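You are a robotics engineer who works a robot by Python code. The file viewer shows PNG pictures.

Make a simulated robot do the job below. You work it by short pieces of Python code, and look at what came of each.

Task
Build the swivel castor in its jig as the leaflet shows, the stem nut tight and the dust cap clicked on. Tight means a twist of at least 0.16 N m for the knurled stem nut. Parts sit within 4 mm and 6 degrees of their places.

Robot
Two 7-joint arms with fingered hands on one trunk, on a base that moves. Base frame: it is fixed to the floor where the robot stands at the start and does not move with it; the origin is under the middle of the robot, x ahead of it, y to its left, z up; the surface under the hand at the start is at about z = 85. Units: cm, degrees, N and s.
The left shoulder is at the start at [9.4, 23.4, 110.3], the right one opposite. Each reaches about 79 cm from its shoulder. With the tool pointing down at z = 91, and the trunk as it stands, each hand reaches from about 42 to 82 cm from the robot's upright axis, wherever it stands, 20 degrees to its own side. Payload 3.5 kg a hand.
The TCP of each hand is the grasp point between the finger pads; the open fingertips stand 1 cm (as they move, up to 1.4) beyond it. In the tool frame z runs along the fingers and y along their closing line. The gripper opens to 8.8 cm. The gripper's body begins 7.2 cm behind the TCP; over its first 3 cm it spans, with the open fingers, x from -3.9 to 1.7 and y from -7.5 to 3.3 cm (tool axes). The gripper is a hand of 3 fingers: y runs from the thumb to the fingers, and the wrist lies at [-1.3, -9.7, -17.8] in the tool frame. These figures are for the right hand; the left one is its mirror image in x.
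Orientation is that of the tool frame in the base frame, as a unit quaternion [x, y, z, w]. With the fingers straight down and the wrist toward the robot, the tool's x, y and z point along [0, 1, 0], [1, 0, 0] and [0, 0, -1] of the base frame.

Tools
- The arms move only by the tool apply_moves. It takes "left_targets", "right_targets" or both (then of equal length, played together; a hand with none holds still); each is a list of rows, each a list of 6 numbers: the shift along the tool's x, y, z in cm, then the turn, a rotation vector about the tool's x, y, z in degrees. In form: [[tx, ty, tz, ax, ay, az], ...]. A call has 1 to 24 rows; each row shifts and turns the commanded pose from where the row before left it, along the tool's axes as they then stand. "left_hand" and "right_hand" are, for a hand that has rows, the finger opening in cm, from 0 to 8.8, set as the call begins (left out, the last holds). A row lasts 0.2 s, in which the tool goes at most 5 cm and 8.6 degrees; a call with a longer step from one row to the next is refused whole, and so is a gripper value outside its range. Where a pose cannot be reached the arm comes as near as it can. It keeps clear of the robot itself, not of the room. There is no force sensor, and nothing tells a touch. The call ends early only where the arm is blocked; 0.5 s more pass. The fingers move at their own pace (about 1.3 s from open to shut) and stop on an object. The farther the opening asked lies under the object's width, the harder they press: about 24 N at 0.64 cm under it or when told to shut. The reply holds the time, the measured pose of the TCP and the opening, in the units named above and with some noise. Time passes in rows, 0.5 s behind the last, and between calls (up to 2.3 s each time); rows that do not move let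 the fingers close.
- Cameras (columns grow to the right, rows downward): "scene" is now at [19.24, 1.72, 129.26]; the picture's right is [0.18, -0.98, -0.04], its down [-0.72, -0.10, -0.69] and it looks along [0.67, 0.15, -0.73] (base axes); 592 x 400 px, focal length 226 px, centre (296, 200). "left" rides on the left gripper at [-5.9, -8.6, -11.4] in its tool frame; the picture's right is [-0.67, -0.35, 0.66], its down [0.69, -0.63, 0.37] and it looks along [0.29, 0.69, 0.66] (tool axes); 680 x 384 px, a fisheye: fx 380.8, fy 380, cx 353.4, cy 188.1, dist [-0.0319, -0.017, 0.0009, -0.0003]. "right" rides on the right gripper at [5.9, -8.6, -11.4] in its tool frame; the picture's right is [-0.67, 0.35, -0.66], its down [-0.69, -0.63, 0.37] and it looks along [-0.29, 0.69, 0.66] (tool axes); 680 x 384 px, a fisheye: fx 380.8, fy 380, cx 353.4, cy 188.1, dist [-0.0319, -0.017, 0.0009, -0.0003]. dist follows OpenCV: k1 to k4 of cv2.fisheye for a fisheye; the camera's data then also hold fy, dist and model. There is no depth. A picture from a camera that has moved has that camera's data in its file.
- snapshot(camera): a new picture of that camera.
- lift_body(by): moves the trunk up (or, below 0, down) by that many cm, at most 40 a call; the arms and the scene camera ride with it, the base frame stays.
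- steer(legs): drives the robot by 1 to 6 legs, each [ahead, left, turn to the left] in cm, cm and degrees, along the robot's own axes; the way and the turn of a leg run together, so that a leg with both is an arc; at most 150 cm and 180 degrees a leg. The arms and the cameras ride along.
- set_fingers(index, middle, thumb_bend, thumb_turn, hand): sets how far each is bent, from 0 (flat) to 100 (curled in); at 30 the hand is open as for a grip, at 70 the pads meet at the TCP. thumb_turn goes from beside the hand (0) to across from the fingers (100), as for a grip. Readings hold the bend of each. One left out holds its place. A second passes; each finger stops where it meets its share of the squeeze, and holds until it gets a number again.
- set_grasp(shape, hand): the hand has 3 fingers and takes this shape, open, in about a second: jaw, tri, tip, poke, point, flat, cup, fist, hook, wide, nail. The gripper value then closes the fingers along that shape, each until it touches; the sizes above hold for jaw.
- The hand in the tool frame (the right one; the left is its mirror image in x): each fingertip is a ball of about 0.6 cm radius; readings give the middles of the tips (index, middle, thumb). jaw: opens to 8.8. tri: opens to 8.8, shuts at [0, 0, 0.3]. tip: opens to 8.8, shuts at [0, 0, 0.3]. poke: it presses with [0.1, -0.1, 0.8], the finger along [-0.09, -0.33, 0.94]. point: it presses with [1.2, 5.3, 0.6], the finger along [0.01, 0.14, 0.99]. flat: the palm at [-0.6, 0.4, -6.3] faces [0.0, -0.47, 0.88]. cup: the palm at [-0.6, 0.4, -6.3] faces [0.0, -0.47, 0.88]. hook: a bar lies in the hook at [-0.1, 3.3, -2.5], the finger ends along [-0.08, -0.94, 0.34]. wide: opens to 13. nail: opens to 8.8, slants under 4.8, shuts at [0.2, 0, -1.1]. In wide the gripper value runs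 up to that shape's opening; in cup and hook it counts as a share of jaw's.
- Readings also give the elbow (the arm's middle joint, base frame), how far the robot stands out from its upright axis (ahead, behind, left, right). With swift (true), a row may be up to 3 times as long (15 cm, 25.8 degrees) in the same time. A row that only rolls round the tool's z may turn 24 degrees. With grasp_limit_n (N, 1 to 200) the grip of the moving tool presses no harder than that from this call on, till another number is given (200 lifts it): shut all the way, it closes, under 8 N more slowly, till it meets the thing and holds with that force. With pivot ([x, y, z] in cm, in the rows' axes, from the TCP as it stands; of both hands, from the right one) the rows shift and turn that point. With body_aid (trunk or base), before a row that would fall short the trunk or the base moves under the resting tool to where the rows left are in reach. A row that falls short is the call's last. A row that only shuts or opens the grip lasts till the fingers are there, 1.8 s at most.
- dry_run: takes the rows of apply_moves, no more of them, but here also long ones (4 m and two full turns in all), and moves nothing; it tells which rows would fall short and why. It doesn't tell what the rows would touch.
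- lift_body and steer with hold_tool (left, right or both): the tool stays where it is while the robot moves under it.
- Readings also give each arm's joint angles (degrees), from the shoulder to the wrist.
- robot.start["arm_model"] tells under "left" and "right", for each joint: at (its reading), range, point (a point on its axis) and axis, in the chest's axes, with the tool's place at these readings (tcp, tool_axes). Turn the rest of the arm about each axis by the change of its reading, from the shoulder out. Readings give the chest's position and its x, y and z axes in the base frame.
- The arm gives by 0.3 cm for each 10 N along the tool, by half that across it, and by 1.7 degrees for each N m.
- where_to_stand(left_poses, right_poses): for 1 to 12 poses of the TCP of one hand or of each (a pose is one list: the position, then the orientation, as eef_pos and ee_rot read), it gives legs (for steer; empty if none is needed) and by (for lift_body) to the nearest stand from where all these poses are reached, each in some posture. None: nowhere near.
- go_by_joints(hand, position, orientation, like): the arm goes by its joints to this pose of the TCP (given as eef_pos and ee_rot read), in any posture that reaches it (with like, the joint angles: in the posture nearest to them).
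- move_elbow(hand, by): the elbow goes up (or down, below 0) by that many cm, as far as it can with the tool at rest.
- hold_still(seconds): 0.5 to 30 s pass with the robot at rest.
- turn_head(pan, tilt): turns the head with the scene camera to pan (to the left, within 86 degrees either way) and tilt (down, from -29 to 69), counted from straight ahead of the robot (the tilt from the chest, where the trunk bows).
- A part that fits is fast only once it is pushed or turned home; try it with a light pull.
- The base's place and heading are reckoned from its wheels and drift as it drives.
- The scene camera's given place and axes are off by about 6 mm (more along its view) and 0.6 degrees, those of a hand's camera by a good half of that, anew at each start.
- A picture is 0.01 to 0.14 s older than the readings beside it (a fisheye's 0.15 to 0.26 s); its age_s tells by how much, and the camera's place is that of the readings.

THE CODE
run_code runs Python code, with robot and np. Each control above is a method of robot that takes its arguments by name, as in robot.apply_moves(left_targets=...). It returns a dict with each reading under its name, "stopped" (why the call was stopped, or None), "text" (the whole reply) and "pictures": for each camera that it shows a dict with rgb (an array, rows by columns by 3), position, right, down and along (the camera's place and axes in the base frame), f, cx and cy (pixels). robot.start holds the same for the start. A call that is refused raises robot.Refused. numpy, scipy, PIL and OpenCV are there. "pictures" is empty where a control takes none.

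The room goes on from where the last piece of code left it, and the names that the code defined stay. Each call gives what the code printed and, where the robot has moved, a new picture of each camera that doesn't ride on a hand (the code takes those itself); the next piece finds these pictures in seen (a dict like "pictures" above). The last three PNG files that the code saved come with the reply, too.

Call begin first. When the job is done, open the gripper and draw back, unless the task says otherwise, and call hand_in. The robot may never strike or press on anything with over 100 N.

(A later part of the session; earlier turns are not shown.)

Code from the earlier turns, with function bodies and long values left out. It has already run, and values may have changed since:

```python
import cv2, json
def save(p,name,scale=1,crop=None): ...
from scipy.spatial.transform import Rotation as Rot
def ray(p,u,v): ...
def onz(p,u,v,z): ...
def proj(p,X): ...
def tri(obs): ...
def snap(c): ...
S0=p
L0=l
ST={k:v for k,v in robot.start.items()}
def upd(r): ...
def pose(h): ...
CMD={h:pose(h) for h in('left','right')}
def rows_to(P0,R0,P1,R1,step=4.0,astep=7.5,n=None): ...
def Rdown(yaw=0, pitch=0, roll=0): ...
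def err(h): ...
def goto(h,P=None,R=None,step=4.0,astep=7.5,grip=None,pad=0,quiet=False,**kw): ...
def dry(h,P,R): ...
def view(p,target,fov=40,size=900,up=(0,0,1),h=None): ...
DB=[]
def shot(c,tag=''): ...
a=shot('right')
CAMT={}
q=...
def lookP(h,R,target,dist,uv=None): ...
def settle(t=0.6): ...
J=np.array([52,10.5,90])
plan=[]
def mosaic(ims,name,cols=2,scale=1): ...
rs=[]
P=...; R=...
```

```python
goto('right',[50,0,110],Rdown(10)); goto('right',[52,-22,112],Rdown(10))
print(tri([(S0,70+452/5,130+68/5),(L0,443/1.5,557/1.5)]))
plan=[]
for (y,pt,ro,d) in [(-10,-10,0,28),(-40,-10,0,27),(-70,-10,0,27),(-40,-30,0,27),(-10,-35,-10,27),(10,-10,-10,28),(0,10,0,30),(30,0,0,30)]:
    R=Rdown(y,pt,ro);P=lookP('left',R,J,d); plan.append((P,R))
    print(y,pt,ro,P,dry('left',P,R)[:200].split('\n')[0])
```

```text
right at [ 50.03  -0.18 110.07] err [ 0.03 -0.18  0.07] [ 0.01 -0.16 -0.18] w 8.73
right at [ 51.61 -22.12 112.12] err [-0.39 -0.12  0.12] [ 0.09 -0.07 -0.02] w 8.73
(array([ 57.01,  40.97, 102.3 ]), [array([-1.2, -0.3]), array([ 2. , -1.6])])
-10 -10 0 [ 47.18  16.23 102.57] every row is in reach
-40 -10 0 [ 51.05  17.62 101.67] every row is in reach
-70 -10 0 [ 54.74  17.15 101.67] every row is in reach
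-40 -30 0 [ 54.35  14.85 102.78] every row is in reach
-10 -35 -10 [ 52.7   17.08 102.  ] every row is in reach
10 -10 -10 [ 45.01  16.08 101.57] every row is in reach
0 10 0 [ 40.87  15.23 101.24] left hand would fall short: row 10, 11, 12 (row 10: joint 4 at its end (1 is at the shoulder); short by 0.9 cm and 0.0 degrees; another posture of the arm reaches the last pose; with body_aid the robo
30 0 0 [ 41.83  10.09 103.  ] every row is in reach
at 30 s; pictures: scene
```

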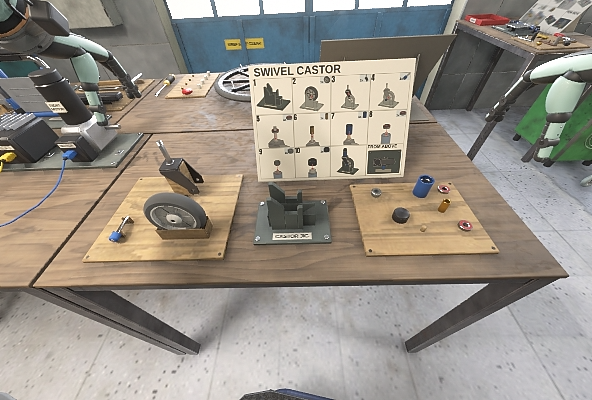

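```python
goto('left',[48,18,110],Rdown(-10,-10))
ls=[]
for k,(P,R) in enumerate(plan):
    if k==6: continue
    goto('left',P+[0,0,0.5],R); settle(); ls.append(shot('left','jig'))
goto('left',[46,18,110],Rdown(10,0))
mosaic(ls,'a.png')
```

```text
left at [ 48.02  17.94 110.12] err [ 0.02 -0.06  0.12] [ 0.26  0.08 -0.2 ] w 8.76
left at [ 47.03  16.16 103.3 ] err [-0.15 -0.07  0.23] [ 0.17  0.01 -0.2 ] w 8.76
left at [ 50.93  17.74 102.48] err [-0.12  0.12  0.31] [-0.04  0.12  0.15] w 8.76
left at [ 54.5   17.21 102.48] err [-0.24  0.06  0.31] [-0.02  0.22 -0.09] w 8.76
left at [ 54.2   14.92 103.55] err [-0.15  0.07  0.27] [-0.06 -0.31 -0.09] w 8.76
left at [ 52.55  17.22 102.68] err [-0.15  0.14  0.18] [-0.01 -0.09  0.2 ] w 8.76
left at [ 44.91  16.3  102.36] err [-0.1   0.22  0.29] [-0.23 -0.15  0.03] w 8.76
left at [ 41.79  10.3  103.74] err [-0.04  0.21  0.24] [ 0.31  0.08 -0.26] w 8.76
left at [ 45.79  18.42 110.28] err [-0.21  0.42  0.28] [0.   0.   0.14] w 8.76
at 47 s; pictures: scene, a.png
```

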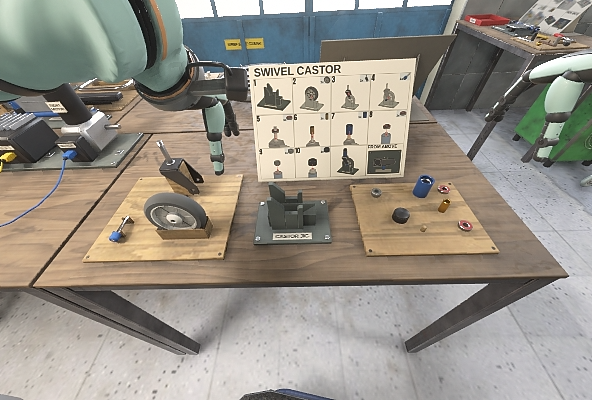

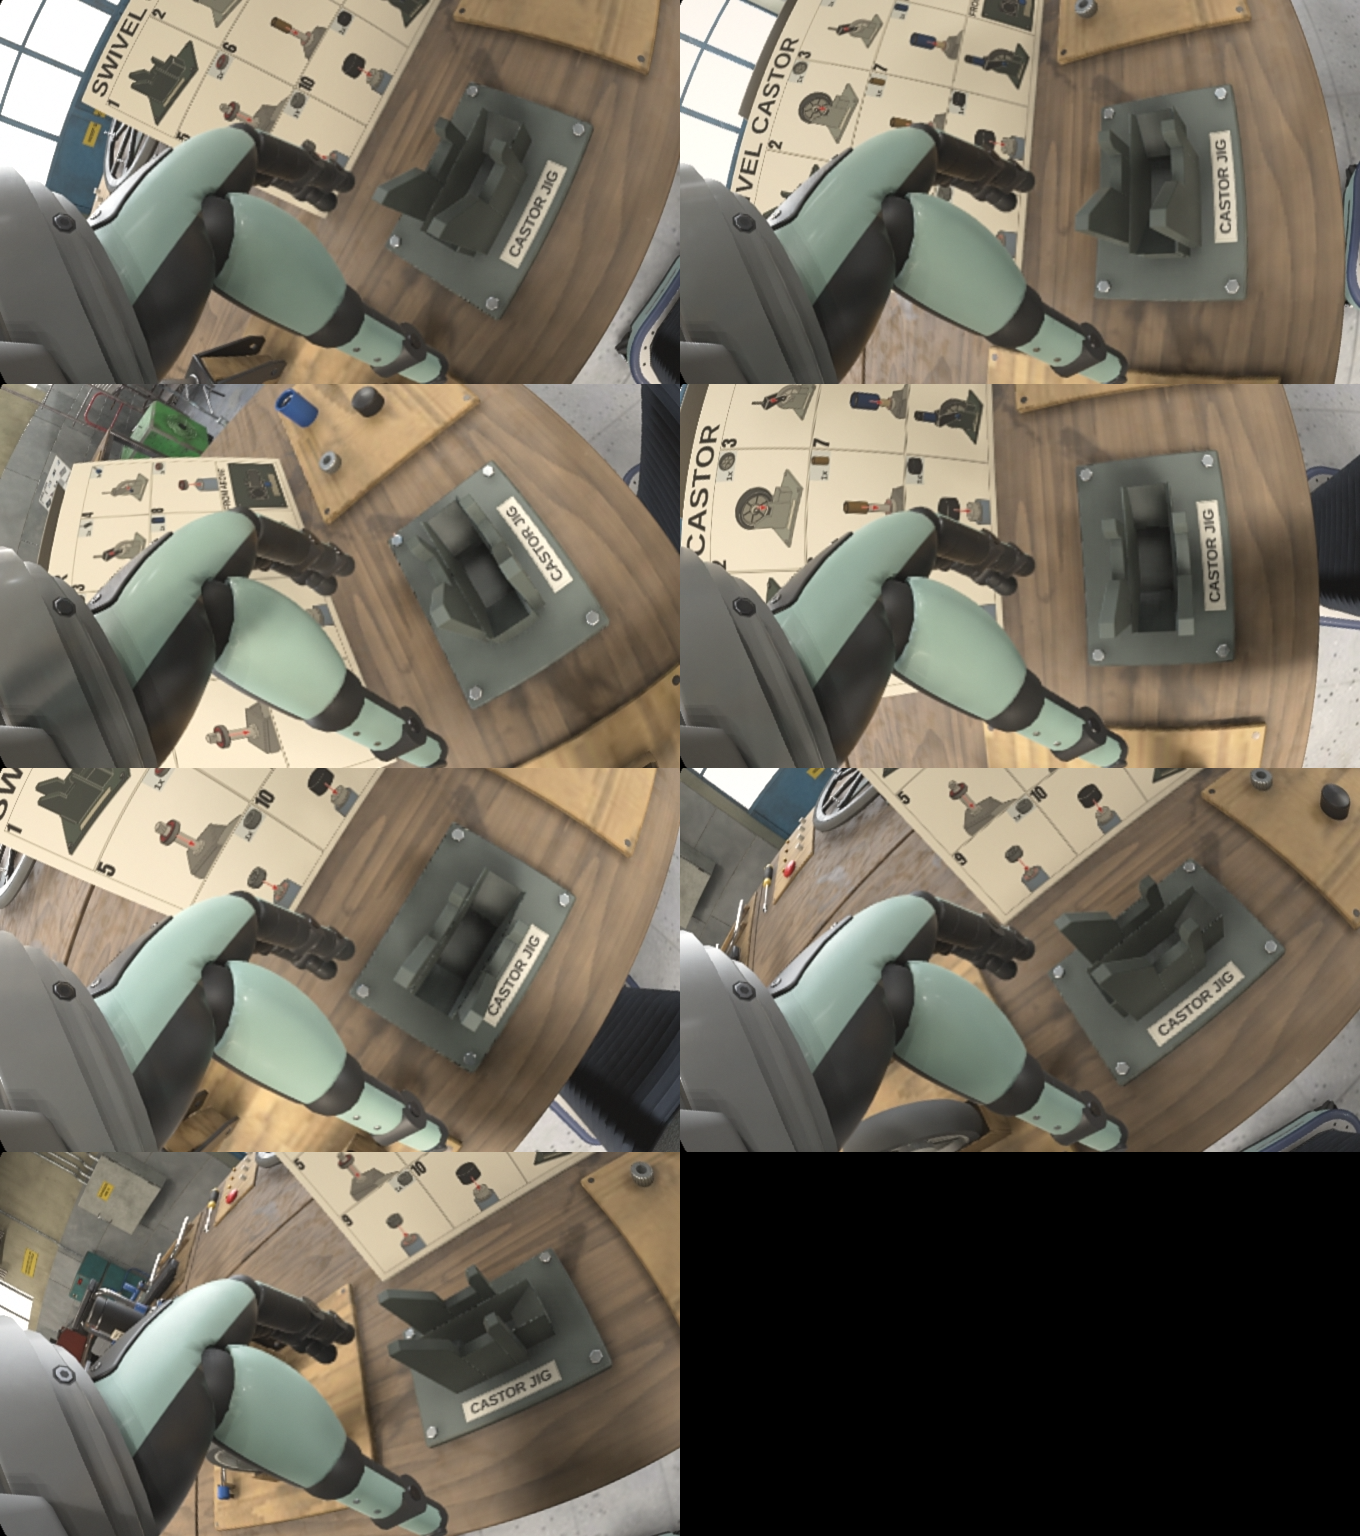

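```python
from scipy.optimize import least_squares
from scipy import ndimage
def ortho(p,O,U,V,w,h,res,interp=cv2.INTER_CUBIC,src=None):
    u,v=np.meshgrid(np.arange(int(w*res)),np.arange(int(h*res)))
    X=np.array(O,float)+(u/res)[...,None]*np.array(U,float)+(v/res)[...,None]*np.array(V,float)
    uv=proj(p,X.reshape(-1,3)).reshape(u.shape+(2,)).astype(np.float32)
    return cv2.remap(p['rgb'] if src is None else src,uv[...,0],uv[...,1],interp)
maskR=np.full((384,680),255,np.uint8)
cv2.fillPoly(maskR,[np.array([[345,165],[380,135],[465,108],[540,135],[610,185],[680,155],[680,384],[555,384],[545,345],[490,285],[440,335],[330,384],[250,384],[255,345],[345,290],[362,240],[400,215],[365,218]])],0)
maskL=np.full((384,680),255,np.uint8)
cv2.fillPoly(maskL,[np.array([[365,170],[330,140],[245,112],[170,140],[95,200],[0,150],[0,384],[160,384],[165,345],[215,285],[270,335],[370,384],[460,384],[455,345],[375,295],[348,245],[310,215],[345,220]])],0)
MASK=dict(left=maskL,right=maskR,scene=np.full((400,592),255,np.uint8))
th=np.radians(10.3);EX=np.array([np.cos(th),np.sin(th),0]);EY=np.array([-np.sin(th),np.cos(th),0]);EZ=np.array([0,0,1.])
TL=np.array([81.24,26.46,110.69]);TR=np.array([87.5,-15.3,111]);BL=np.array([64.8,22.95,85.5])
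Vl=BL-TL;Vl/=np.linalg.norm(Vl)
planes=[(TL,-EY,Vl,42,30),(np.array([62,45,85.5]),-EY,-EX,70,35),(np.array([56.5,21,86.2]),-EY,-EX,19,15)]
def tracks(imgs,planes,res=12,hw=12,sr=12):
    T=[]
    for O,U,V,w,h in planes:
        G=[];M=[]
        for p in imgs:
            g=cv2.cvtColor(ortho(p,O,U,V,w,h,res),cv2.COLOR_RGB2GRAY).astype(np.float32)
            m=ortho(p,O,U,V,w,h,res,cv2.INTER_NEAREST,MASK[p['cam']])
            G.append(cv2.GaussianBlur(g,(0,0),0.8));M.append(cv2.erode(m,np.ones((2*hw+7,2*hw+7),np.uint8),borderValue=0))
        done=np.full(G[0].shape,255,np.uint8)
        for i in range(len(imgs)):
            c=cv2.goodFeaturesToTrack(G[i],80,0.01,14,mask=M[i]&done,blockSize=9)
            if c is None: continue
            for x,y in c[:,0].astype(int):
                if x<hw+sr or y<hw+sr or x>=G[i].shape[1]-hw-sr or y>=G[i].shape[0]-hw-sr: continue
                t=G[i][y-hw:y+hw+1,x-hw:x+hw+1]
                if t.std()<6: continue
                ob=[]
                for j in range(len(imgs)):
                    if not M[j][y,x]: continue
                    s=cv2.matchTemplate(G[j][y-hw-sr:y+hw+sr+1,x-hw-sr:x+hw+sr+1],t,cv2.TM_CCOEFF_NORMED)
                    b,a_=np.unravel_index(s.argmax(),s.shape)
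                    if s[b,a_]<0.9 or min(a_,b)==0 or max(a_,b)==2*sr: continue
                    Hx=s[b,a_-1]-2*s[b,a_]+s[b,a_+1];Hy=s[b-1,a_]-2*s[b,a_]+s[b+1,a_];Hxy=(s[b+1,a_+1]-s[b+1,a_-1]-s[b-1,a_+1]+s[b-1,a_-1])/4
                    H=np.array([[Hx,Hxy],[Hxy,Hy]])
                    if np.linalg.eigvalsh(-H)[0]<0.008: continue
                    d=-np.linalg.solve(H,[(s[b,a_+1]-s[b,a_-1])/2,(s[b+1,a_]-s[b-1,a_])/2])
                    X=O+U*(x+a_-sr+d[0])/res+V*(y+b-sr+d[1])/res
                    ob.append((j,*proj(imgs[j],X)))
                if len(ob)>=4:
                    T.append(ob);cv2.circle(done,(int(x),int(y)),12,0,-1)
    return T
imgs=[p for p in DB if p['tag']=='jig']
T=tracks(imgs,planes)
print(len(T),sum(len(t) for t in T),np.bincount([o[0] for t in T for o in t]))
```

```text
198 1389 [111  69  66  72  71 105 110 107 101 120  71 113  71 108  94]
at 47 s; pictures: none, as the robot has not moved
```

```python
def corr(p,x):
    # x: camera-frame shift (cm) and rotvec (deg), optional
    B=np.array([p['right'],p['down'],p['along']]).T
    q=dict(p); q['position']=np.array(p['position'])+B@x[:3]
    B2=B@Rot.from_rotvec(np.radians(x[3:6])).as_matrix()
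    q['right'],q['down'],q['along']=B2.T
    return q
def rays_cam(p,uv):
    q=dict(p);q.update(right=[1,0,0],down=[0,1,0],along=[0,0,1]); return np.array([ray(q,*k) for k in uv])
def make_ba(imgs,T):
    oi=np.array([o[0] for t in T for o in t]);ot=np.array([k for k,t in enumerate(T) for o in t]);uv=np.array([o[1:] for t in T for o in t])
    dc=np.zeros((len(oi),3))
    for j,p in enumerate(imgs):
        if (oi==j).any(): dc[oi==j]=rays_cam(p,uv[oi==j])
    def res(cams,wt=None):
        Bs=np.array([np.array([c['right'],c['down'],c['along']]).T for c in cams]);Os=np.array([c['position'] for c in cams])
        d=np.einsum('nij,nj->ni',Bs[oi],dc);d/=np.linalg.norm(d,axis=1)[:,None]
        M=np.eye(3)-d[:,:,None]*d[:,None,:]
        W=M if wt is None else M*wt[:,None,None]
        A=np.zeros((len(T),3,3));b=np.zeros((len(T),3))
        np.add.at(A,ot,W);np.add.at(b,ot,np.einsum('nij,nj->ni',W,Os[oi]))
        X=np.linalg.solve(A,b[...,None])[...,0]
        v=X[ot]-Os[oi];v/=np.linalg.norm(v,axis=1)[:,None]
        return (v-d)*380,X
    return res,oi,ot
res,oi,ot=make_ba(imgs,T)
def cams(x): return [corr(p,x[:6] if p['cam']=='left' else x[6:12]) for p in imgs]
x=np.zeros(12);wt=np.ones(len(oi))
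print('before',np.median(np.linalg.norm(res(cams(x))[0],axis=1)))
for it in range(5):
    s=least_squares(lambda x:(res(cams(x),wt)[0]*np.sqrt(wt)[:,None]).ravel(),x,diff_step=None);x=s.x
    e=np.linalg.norm(res(cams(x),wt)[0],axis=1);wt=1/(1+(e/0.5)**2)
    print(x,np.median(e))
print([round(float(np.median(e[oi==j])),2) for j in range(len(imgs))])
print(np.sqrt(np.diag(np.linalg.inv(s.jac.T@s.jac)))*0.3*10)
CAL=dict(left=x[:6].copy(),right=x[6:].copy())
```

```text
before 1.23542014553221
[-0.79 -0.01 -1.21  0.17  0.36  0.13  0.75  0.1  -1.28  0.46 -0.14  0.21] 0.7258046116543541
[-0.76 -0.04 -0.97  0.15  0.43  0.21  0.7   0.06 -1.07  0.38 -0.21  0.26] 0.653103941119098
[-0.75 -0.05 -0.88  0.13  0.46  0.24  0.68  0.05 -0.99  0.36 -0.24  0.28] 0.6339769557331604
[-0.74 -0.06 -0.84  0.12  0.47  0.25  0.68  0.05 -0.94  0.35 -0.26  0.28] 0.6235542570094074
[-0.73 -0.06 -0.81  0.12  0.47  0.25  0.67  0.05 -0.92  0.35 -0.27  0.28] 0.6171059183467654
[0.68, 0.49, 1.25, 0.63, 0.98, 1.43, 0.38, 0.49, 0.82, 0.12, 2.24, 0.34, 1.03, 0.66, 0.41]
[0.38 0.16 0.86 0.27 0.34 0.39 0.32 0.13 0.81 0.25 0.31 0.37]
at 47 s; pictures: none, as the robot has not moved
```

```python
N=len(imgs)
def cams2(z): return [corr(corr(p,z[:6] if p['cam']=='left' else z[6:12]),z[12+6*j:18+6*j]) for j,p in enumerate(imgs)]
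sig=np.r_[[0.25]*3,[0.25]*3,[0.25]*3,[0.25]*3,np.tile([0.06]*3+[0.12]*3,N)]
z=np.zeros(12+6*N)
for it in range(4):
    s=least_squares(lambda z:np.r_[(res(cams2(z),wt)[0]*np.sqrt(wt)[:,None]).ravel()/0.25,z/sig],z,max_nfev=6);z=s.x
    e=np.linalg.norm(res(cams2(z),wt)[0],axis=1);wt=1/(1+(e/0.3)**2)
    print(z[:12],np.median(e))
print(z[12:].reshape(-1,6))
def circ(c,r,n,k=40):
    n=np.array(n,float);n/=np.linalg.norm(n);a=np.cross(n,[0.31,0.55,0.77]);a/=np.linalg.norm(a);b=np.cross(n,a)
    t=np.linspace(0,2*np.pi,k+1);return np.array(c)+r*(np.cos(t)[:,None]*a+np.sin(t)[:,None]*b)
def draw(v,curves,col=(255,0,0),img=None):
    img=np.ascontiguousarray(v['rgb'].copy()) if img is None else img
    for c in curves:
        uv=np.atleast_2d(proj(v,c))
        if len(uv)==1: cv2.drawMarker(img,tuple(int(round(k)) for k in uv[0]),col,cv2.MARKER_CROSS,12,1)
        else: cv2.polylines(img,[np.round(uv*16).astype(np.int32)],False,col,1,cv2.LINE_AA,4)
    return img
out=[]
for h,zz in(('left',z[:6]),('right',z[6:12])):
    c=dict(CAMT[h]);c['rgb']=[p for p in imgs if p['cam']==h][1]['rgb']
    tips=np.array(ST[h+'_fingertips'])
    for t in (tips[0],tips[2]):
        v=view(c,t,fov=16,size=500,up=(0,0,-1))
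        im=draw(v,[circ(k,0.6,k-c['position']) for k in tips])
        v2=view(corr(c,zz),t,fov=16,size=500,up=(0,0,-1))
        out+= [im,draw(v2,[circ(k,0.6,k-c['position']) for k in tips],(0,255,0))]
mosaic(out,'a.png',4,0.8)
```

```text
[-0.22 -0.14  0.06  0.03  0.16  0.15  0.25  0.02 -0.05  0.38 -0.1   0.08] 0.1332929585573294
[-0.19 -0.17  0.06 -0.02  0.1   0.17  0.24  0.04 -0.04  0.44 -0.08  0.08] 0.08667361281679205
[-0.19 -0.18  0.06 -0.03  0.09  0.19  0.24  0.05 -0.04  0.45 -0.08  0.09] 0.08330733187427332
[-0.19 -0.19  0.06 -0.04  0.09  0.19  0.24  0.05 -0.04  0.46 -0.08  0.09] 0.08289696228968621
[[-0.01 -0.05 -0.04 -0.02 -0.01  0.03]
 [ 0.    0.   -0.    0.16 -0.07 -0.05]
 [-0.06 -0.01 -0.01  0.03 -0.13  0.01]
 [ 0.01  0.03 -0.05  0.02  0.07 -0.03]
 [ 0.07  0.03  0.03 -0.04 -0.06 -0.06]
 [ 0.08  0.07 -0.    0.01  0.08  0.06]
 [-0.04 -0.04  0.01  0.01  0.    0.07]
 [-0.03 -0.04  0.07 -0.07  0.11 -0.01]
 [-0.05  0.03 -0.   -0.05 -0.    0.06]
 [ 0.05 -0.06  0.04 -0.08 -0.09  0.06]
 [ 0.09  0.02 -0.    0.    0.13  0.04]
 [ 0.04 -0.    0.08 -0.06 -0.05 -0.06]
 [-0.1   0.04 -0.06  0.1  -0.06 -0.03]
 [ 0.03  0.01 -0.05  0.04  0.01 -0.12]
 [-0.07 -0.04  0.    0.04  0.08  0.09]]
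at 47 s; pictures: a.png
```

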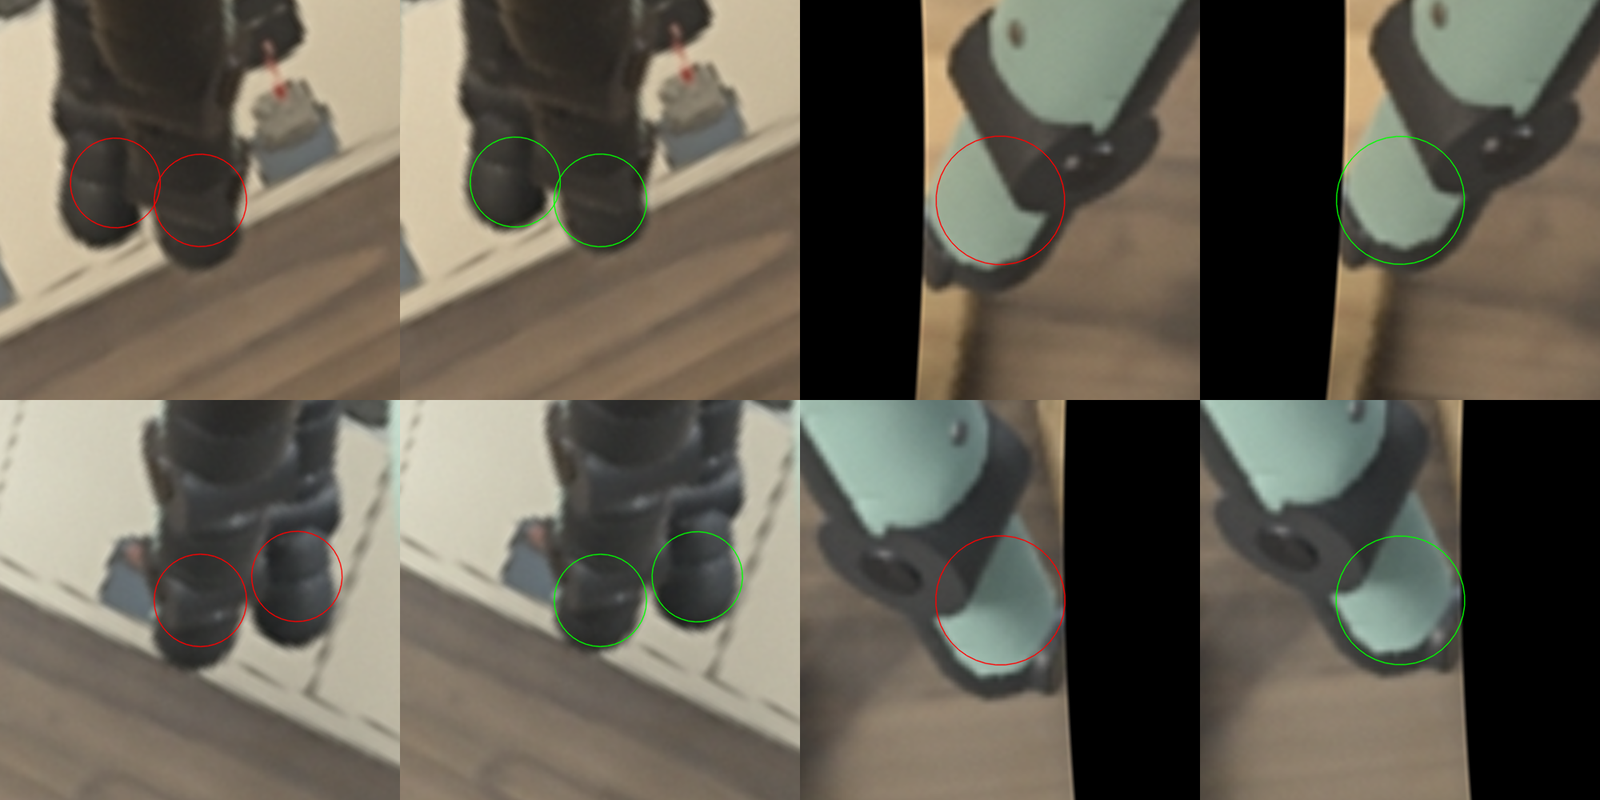

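```python
CAL=dict(left=z[:6].copy(),right=z[6:12].copy())
JC=cams2(z); LM=res(JC,wt)[1]
_shot=shot
def shot(c,tag=''):
    p=_shot(c,tag)
    if c in CAL:
        q=corr(p,CAL[c]); q['raw']=p; DB[-1]=q; return q
    return p
def bright(a,g=0.6): return (255*(a/255.)**g).astype(np.uint8)
def gridimg(img,x0,y0,res,sx=1,sy=1,step=1):
    img=np.ascontiguousarray(img);H,W=img.shape[:2];ov=img.copy()
    for k in np.arange(np.ceil(min(x0,x0+sx*W/res)/step)*step,max(x0,x0+sx*W/res),step):
        u=int(round((k-x0)*sx*res));cv2.line(ov,(u,0),(u,H),(255,255,0),1);cv2.putText(img,'%g'%k,(u+2,12),0,0.4,(255,60,60),1)
    for k in np.arange(np.ceil(min(y0,y0+sy*H/res)/step)*step,max(y0,y0+sy*H/res),step):
        v=int(round((k-y0)*sy*res));cv2.line(ov,(0,v),(W,v),(255,255,0),1);cv2.putText(img,'%g'%k,(2,v-2),0,0.4,(255,60,60),1)
    return cv2.addWeighted(img,0.82,ov,0.18,0)
JO=np.array([52,10.5,0.])
def W(a,b,z): return JO+a*EX+b*EY+z*EZ
def TT(X): X=np.array(X)-JO; return np.stack([X@EX,X@EY,X@EZ],-1)
def top(p,z,c=(0,0),w=20,h=16,res=40,g=0.7,grid=True):
    ps=p if isinstance(p,list) else [p]
    im=np.median([ortho(q,W(c[0]+h/2,c[1]+w/2,z),-EY,-EX,w,h,res) for q in ps],0).astype(np.uint8)
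    im=bright(im,g)
    return gridimg(im,c[1]+w/2,c[0]+h/2,res,-1,-1) if grid else im
def front(p,a,c=(0,91),w=16,h=14,res=40,g=0.7,grid=True):
    ps=p if isinstance(p,list) else [p]
    im=np.median([ortho(q,W(a,c[0]+w/2,c[1]+h/2),-EY,-EZ,w,h,res) for q in ps],0).astype(np.uint8)
    im=bright(im,g)
    return gridimg(im,c[0]+w/2,c[1]+h/2,res,-1,-1) if grid else im
def side(p,b,c=(0,91),w=16,h=14,res=40,g=0.7,grid=True):
    im=ortho(p,W(c[0]-w/2,b,c[1]+h/2),EX,-EZ,w,h,res); im=bright(im,g)
    return gridimg(im,c[0]-w/2,c[1]+h/2,res,1,-1) if grid else im
t=TT(LM)
m=(np.abs(t[:,0]+4.3)<1.5)&(np.abs(t[:,1])<5); print('label z',np.median(t[m,2]),t[m,2].std(),m.sum())
m=(t[:,2]<87)&(t[:,0]<11); print(t[m][np.argsort(t[m,1])])
save(top(JC,86.3,res=60),'a.png')
```

```text
label z 86.06483626819899 0.008281054751790664 35
[[  6.88 -21.42  86.1 ]
 [  8.14 -20.24  86.57]
 [ -8.79 -16.48  85.96]
 [ -4.39 -16.38  86.  ]
 [ 10.13 -16.17  85.94]
 [ -2.7  -15.71  85.15]
 [ -9.36 -15.62  85.5 ]
 [  4.59 -15.34  85.11]
 [  3.89 -15.14  85.07]
 [  9.56 -15.12  85.16]
 [  6.4  -15.1   85.07]
 [  7.01 -15.09  85.06]
 [ -2.22 -15.04  85.04]
 [ -9.33 -15.    85.06]
 [ -3.13 -14.98  84.99]
 [ -6.71 -13.8   84.94]
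 [  7.04 -13.65  84.87]
 [  7.67 -13.06  84.98]
 [ 10.56 -12.89  84.94]
 [  7.95 -11.73  85.04]
 [ -1.64 -10.25  85.05]
 [ -5.54  -9.75  85.16]
 [ -2.15  -9.65  85.16]
 [ -4.08  -9.57  85.35]
 [ -3.03  -9.48  85.07]
 [  4.33  -9.14  85.76]
 [  5.13  -9.02  86.38]
 [  5.81  -8.85  86.41]
 [ -4.53  -8.46  86.43]
 [ -5.4   -8.19  86.29]
 [  5.33  -7.6   86.45]
 [  6.11  -7.08  86.41]
 [  6.85  -6.28  85.19]
 [ -5.34  -4.29  86.05]
 [ -4.01  -4.29  86.06]
 [ -5.24  -4.26  86.05]
 [ -4.05  -4.26  86.06]
 [ -4.53  -3.52  86.06]
 [ -4.73  -3.46  86.06]
 [ -3.53  -3.28  86.07]
 [ -1.79  -3.03  86.12]
 [ -5.78  -3.    86.05]
 [ -1.86  -2.99  86.11]
 [ -1.13  -2.78  86.68]
 [ -3.56  -2.73  86.07]
 [ -5.7   -2.7   86.05]
 [ -4.45  -2.34  86.06]
 [ -4.74  -2.31  86.06]
 [ -4.54  -1.16  86.06]
 [ -4.48  -1.16  86.07]
 [ -3.54  -0.91  86.07]
 [ -5.74  -0.82  86.05]
 [ -5.71  -0.82  86.05]
 [ -4.48  -0.    86.06]
 [ -4.45   0.02  86.06]
 [ -3.55   0.91  86.08]
 [ -5.71   0.99  86.06]
 [ -4.74   1.23  86.07]
 [ -4.8    1.29  86.07]
 [ -3.49   1.55  86.07]
 [  1.18   1.59  86.34]
 [  1.18   1.59  86.38]
 [ -4.16   2.3   86.07]
 [ -3.54   2.37  86.09]
 [ -5.75   2.46  86.06]
 [ 10.9    2.49  85.08]
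 [ -4.78   2.5   86.07]
 [ -4.74   3.46  86.07]
 [ -4.55   3.48  86.07]
 [ -5.69   3.51  86.06]
 [ -5.28   4.15  86.07]
 [ -4.08   4.16  86.08]
 [ -3.97   4.2   86.08]
 [ -5.34   4.22  86.07]
 [ -2.67   4.54  86.5 ]
 [ -2.56   4.58  86.14]
 [ -5.82   6.83  86.27]
 [  6.05   6.99  86.46]
 [ -6.41   7.33  86.28]
 [ -5.01   7.7   86.38]
 [ -5.46   8.03  86.37]
 [  5.15   8.09  86.44]
 [ -6.57   8.29  86.18]
 [  4.61   8.58  86.32]
 [ -5.71   8.94  86.25]
 [ -1.43   9.11  85.56]
 [  3.25   9.32  85.3 ]
 [  1.13   9.34  85.28]
 [ -2.67   9.35  85.41]
 [  2.16   9.41  85.06]
 [  0.14   9.47  85.39]
 [ -3.15  12.67  85.07]
 [ -1.7   14.05  85.24]
 [ -9.94  14.05  85.05]
 [ -9.21  14.51  85.41]
 [ -9.45  15.27  85.92]
 [ -8.82  15.86  85.97]
 [ -9.92  15.93  85.76]
 [ -7.94  16.72  85.99]
 [ -2.23  18.65  85.94]
 [  3.21  21.18  86.03]]
at 47 s; pictures: a.png
```

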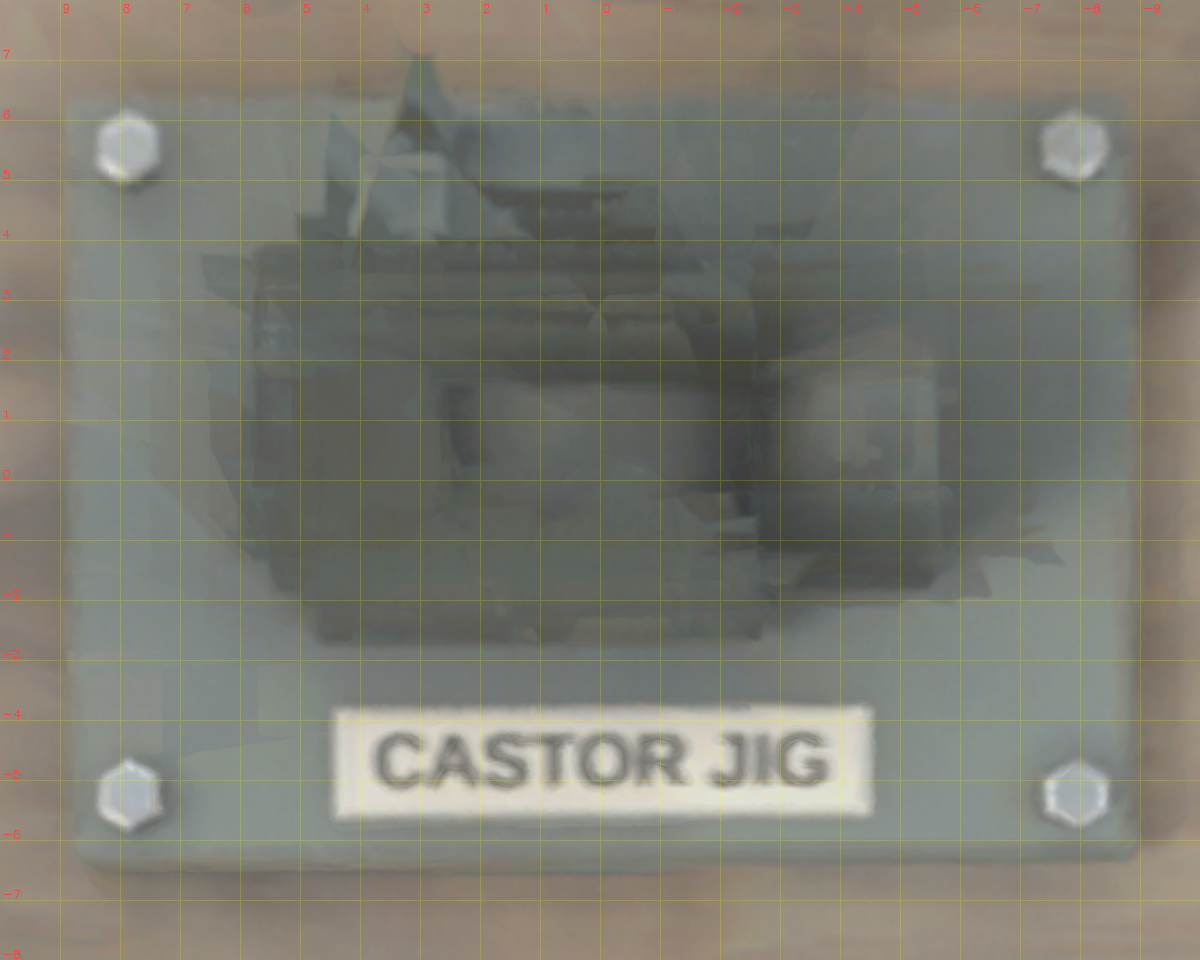

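```python
JO=JO+0.18*EX-0.02*EY; th=np.radians(10.42);EX=np.array([np.cos(th),np.sin(th),0]);EY=np.array([-np.sin(th),np.cos(th),0])
mosaic([front(JC[i],-2.6,w=14,h=12,res=50,g=0.55) for i in (5,7,13,14)],'a.png')
mosaic([top(JC[i],91.5,w=14,h=10,res=50,g=0.55) for i in (1,3,4,9,11,12)],'b.png')
```

```text
at 47 s; pictures: a.png, b.png
```

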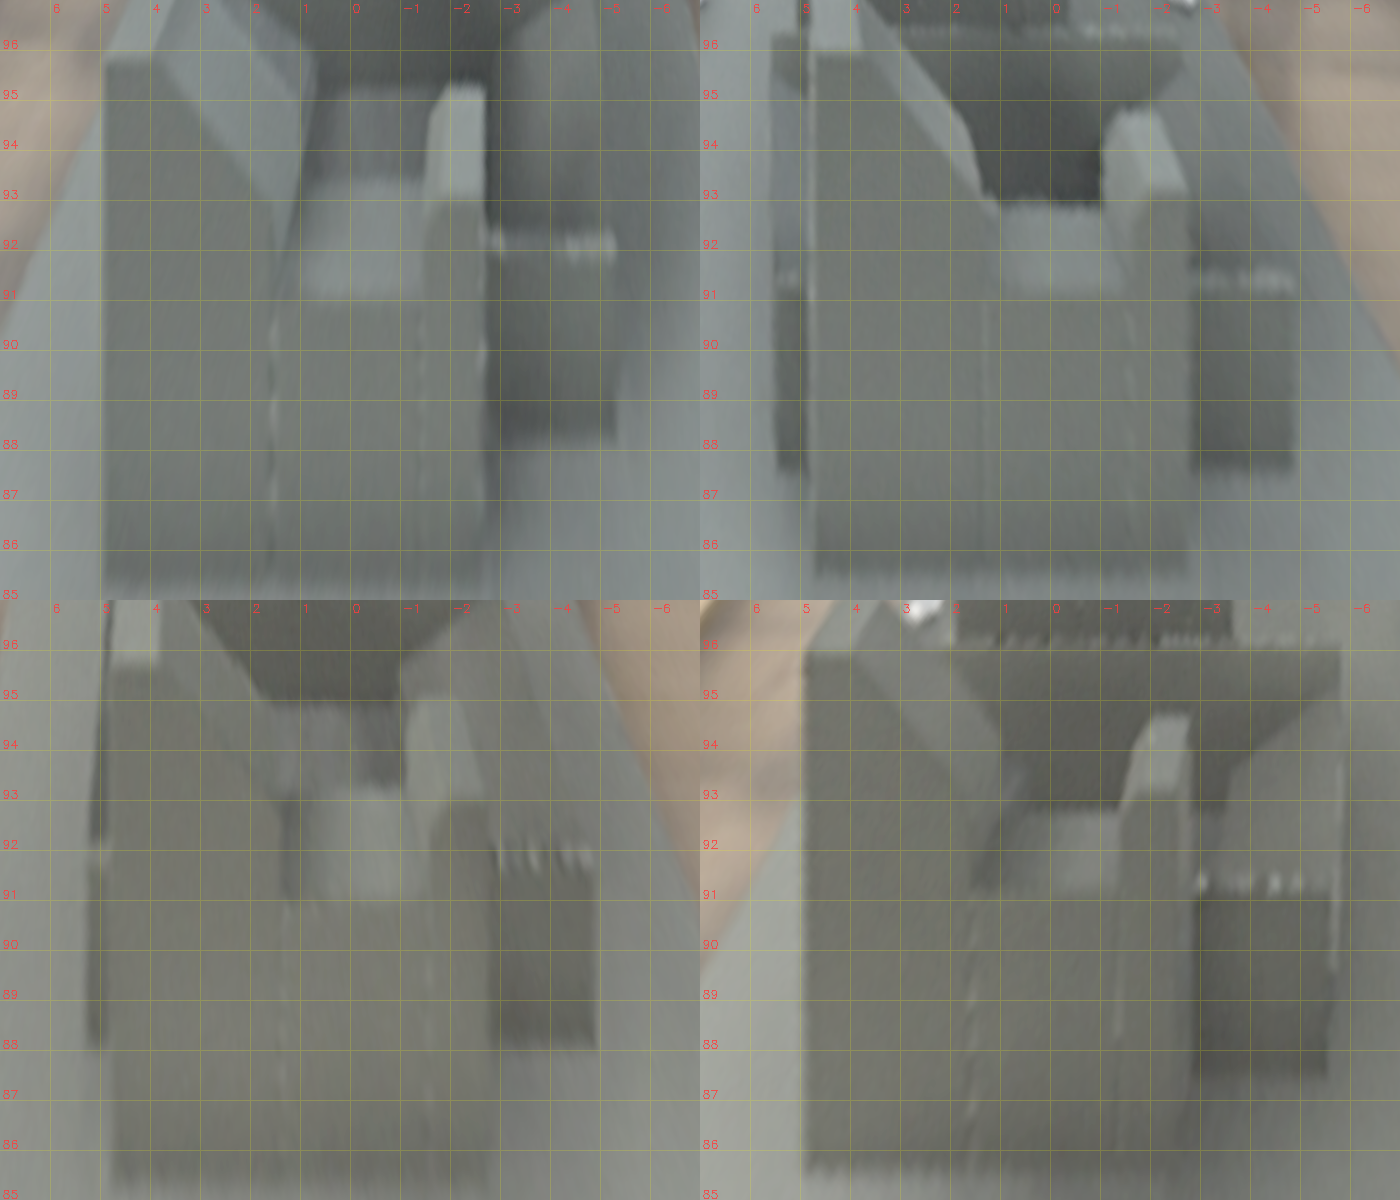

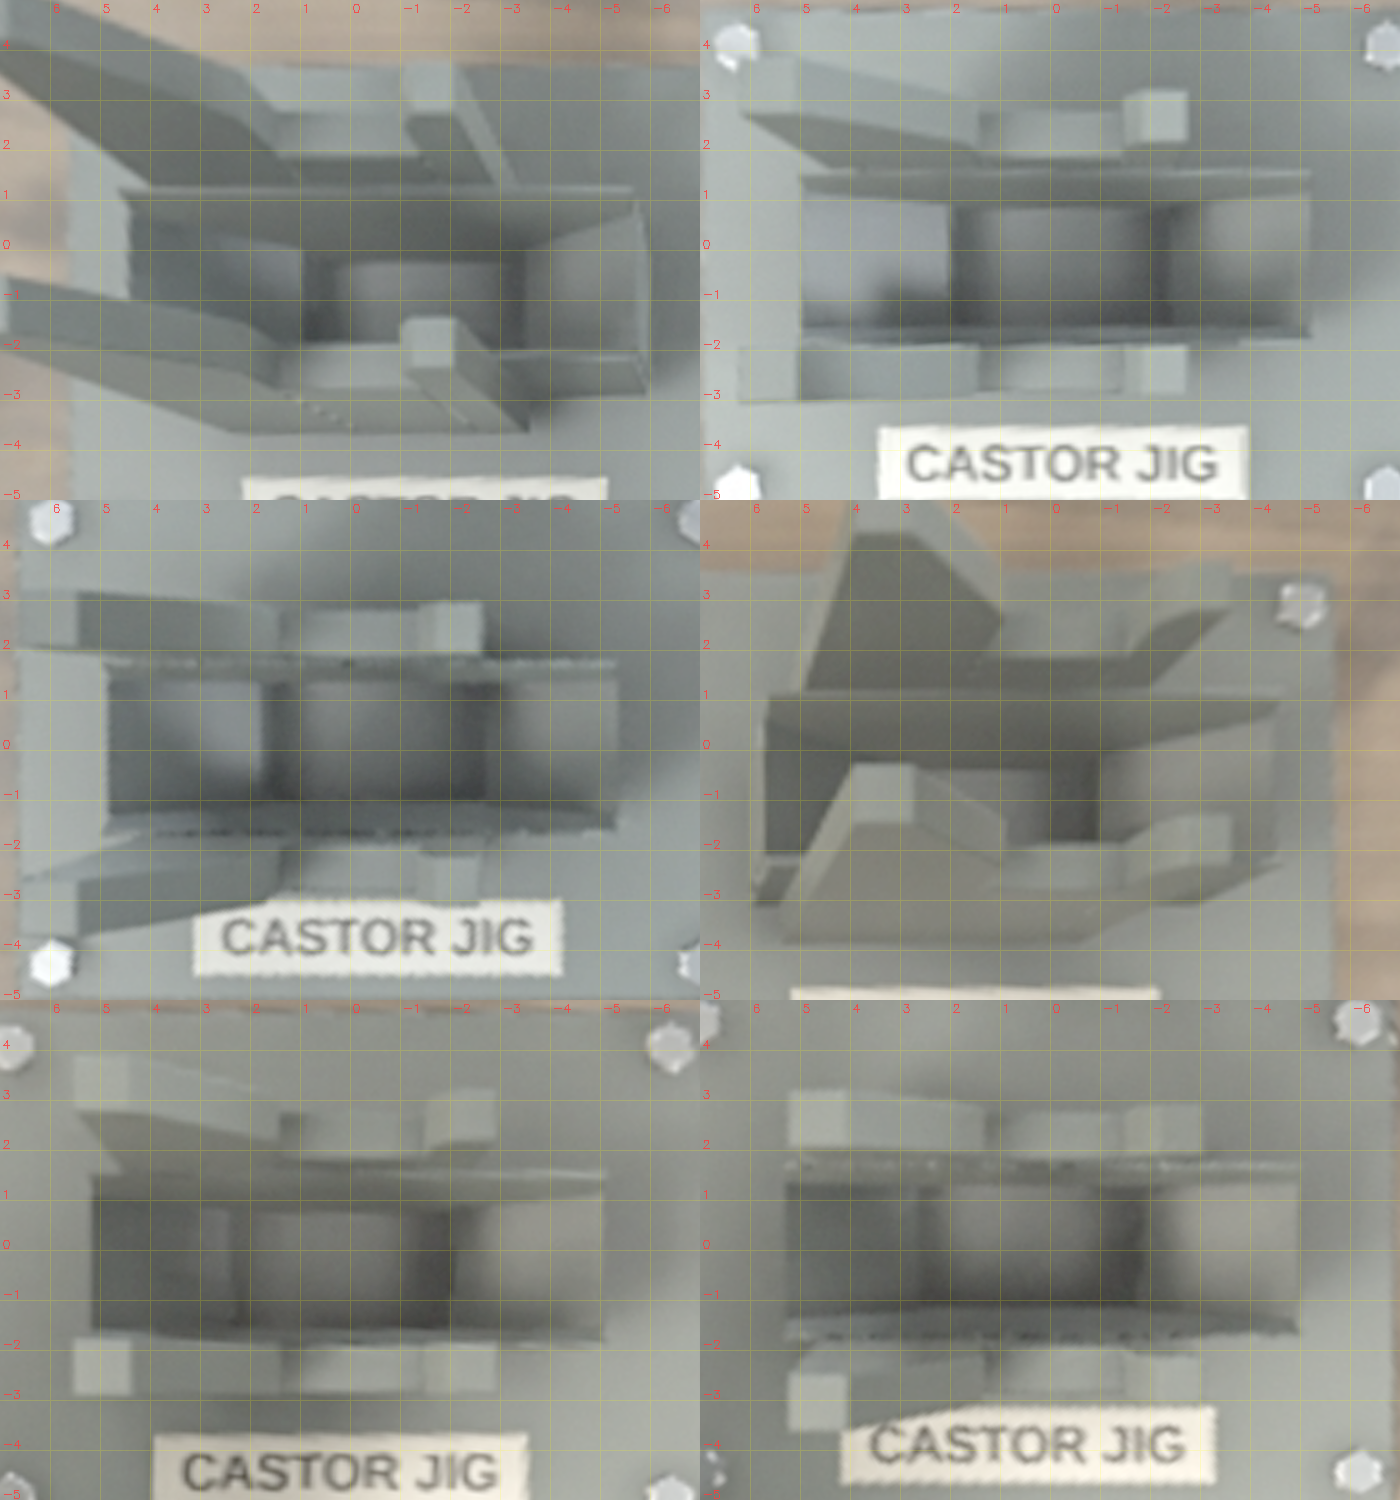

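```python
plan=[]
for tg,(y,pt,ro,d) in [((-3,24,91),(10,-15,0,28)),((-3,24,91),(-30,-30,0,27)),((-3,24,91),(50,-10,0,28)),((-3,24,91),(10,-35,-10,27)),
   ((9,27,94),(10,-10,0,28)),((9,27,94),(-30,-30,0,26)),((9,27,94),(60,-10,0,28)),((9,27,94),(10,-35,-10,26)),((9,27,94),(30,10,0,31)),
   ((-3,38,88),(10,-15,0,27)),((-3,38,88),(-30,-30,0,26)),((-3,38,88),(60,-10,0,28))]:
    R=Rdown(y,pt,ro);P=lookP('left',R,W(*tg),d); plan.append((P,R))
    print(tg,y,pt,ro,TT(P),dry('left',P,R)[:200].split('\n')[0])
```

```text
(-3, 24, 91) 10 -15 0 [ -7.59  28.84 104.02] every row is in reach
(-3, 24, 91) -30 -30 0 [ -0.62  28.34 103.78] every row is in reach
(-3, 24, 91) 50 -10 0 [-10.49  24.05 103.57] every row is in reach
(-3, 24, 91) 10 -35 -10 [ -3.41  30.61 103.  ] every row is in reach
(9, 27, 94) 10 -10 0 [  3.29  31.85 106.57] every row is in reach
(9, 27, 94) -30 -30 0 [ 11.48  31.3  105.78] every row is in reach
(9, 27, 94) 60 -10 0 [  1.62  25.74 106.57] every row is in reach
(9, 27, 94) 10 -35 -10 [  8.61  33.5  105.  ] every row is in reach
(9, 27, 94) 30 10 0 [ -3.73  27.45 105.93] every row is in reach
(-3, 38, 88) 10 -15 0 [ -7.24  42.88 100.08] every row is in reach
(-3, 38, 88) -30 -30 0 [-0.52 42.3  99.78] every row is in reach
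(-3, 38, 88) 60 -10 0 [-10.38  36.74 100.57] every row is in reach
at 47 s; pictures: scene
```

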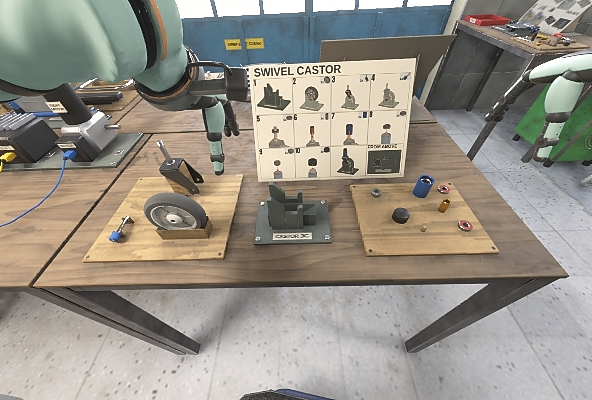

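```python
lt=[]
for k,(P,R) in enumerate(plan):
    P=P+[0,0,3 if 4<=k<=7 else (1.5 if k==8 else 0)]
    if k==4: goto('left',CMD['left'][0]+[0,0,5],quiet=True)
    goto('left',P,R,quiet=True); settle(); lt.append(shot('left','ltray'))
mosaic(lt[:6],'a.png');mosaic(lt[6:],'b.png')
```

```text
at 79 s; pictures: scene, a.png, b.png
```

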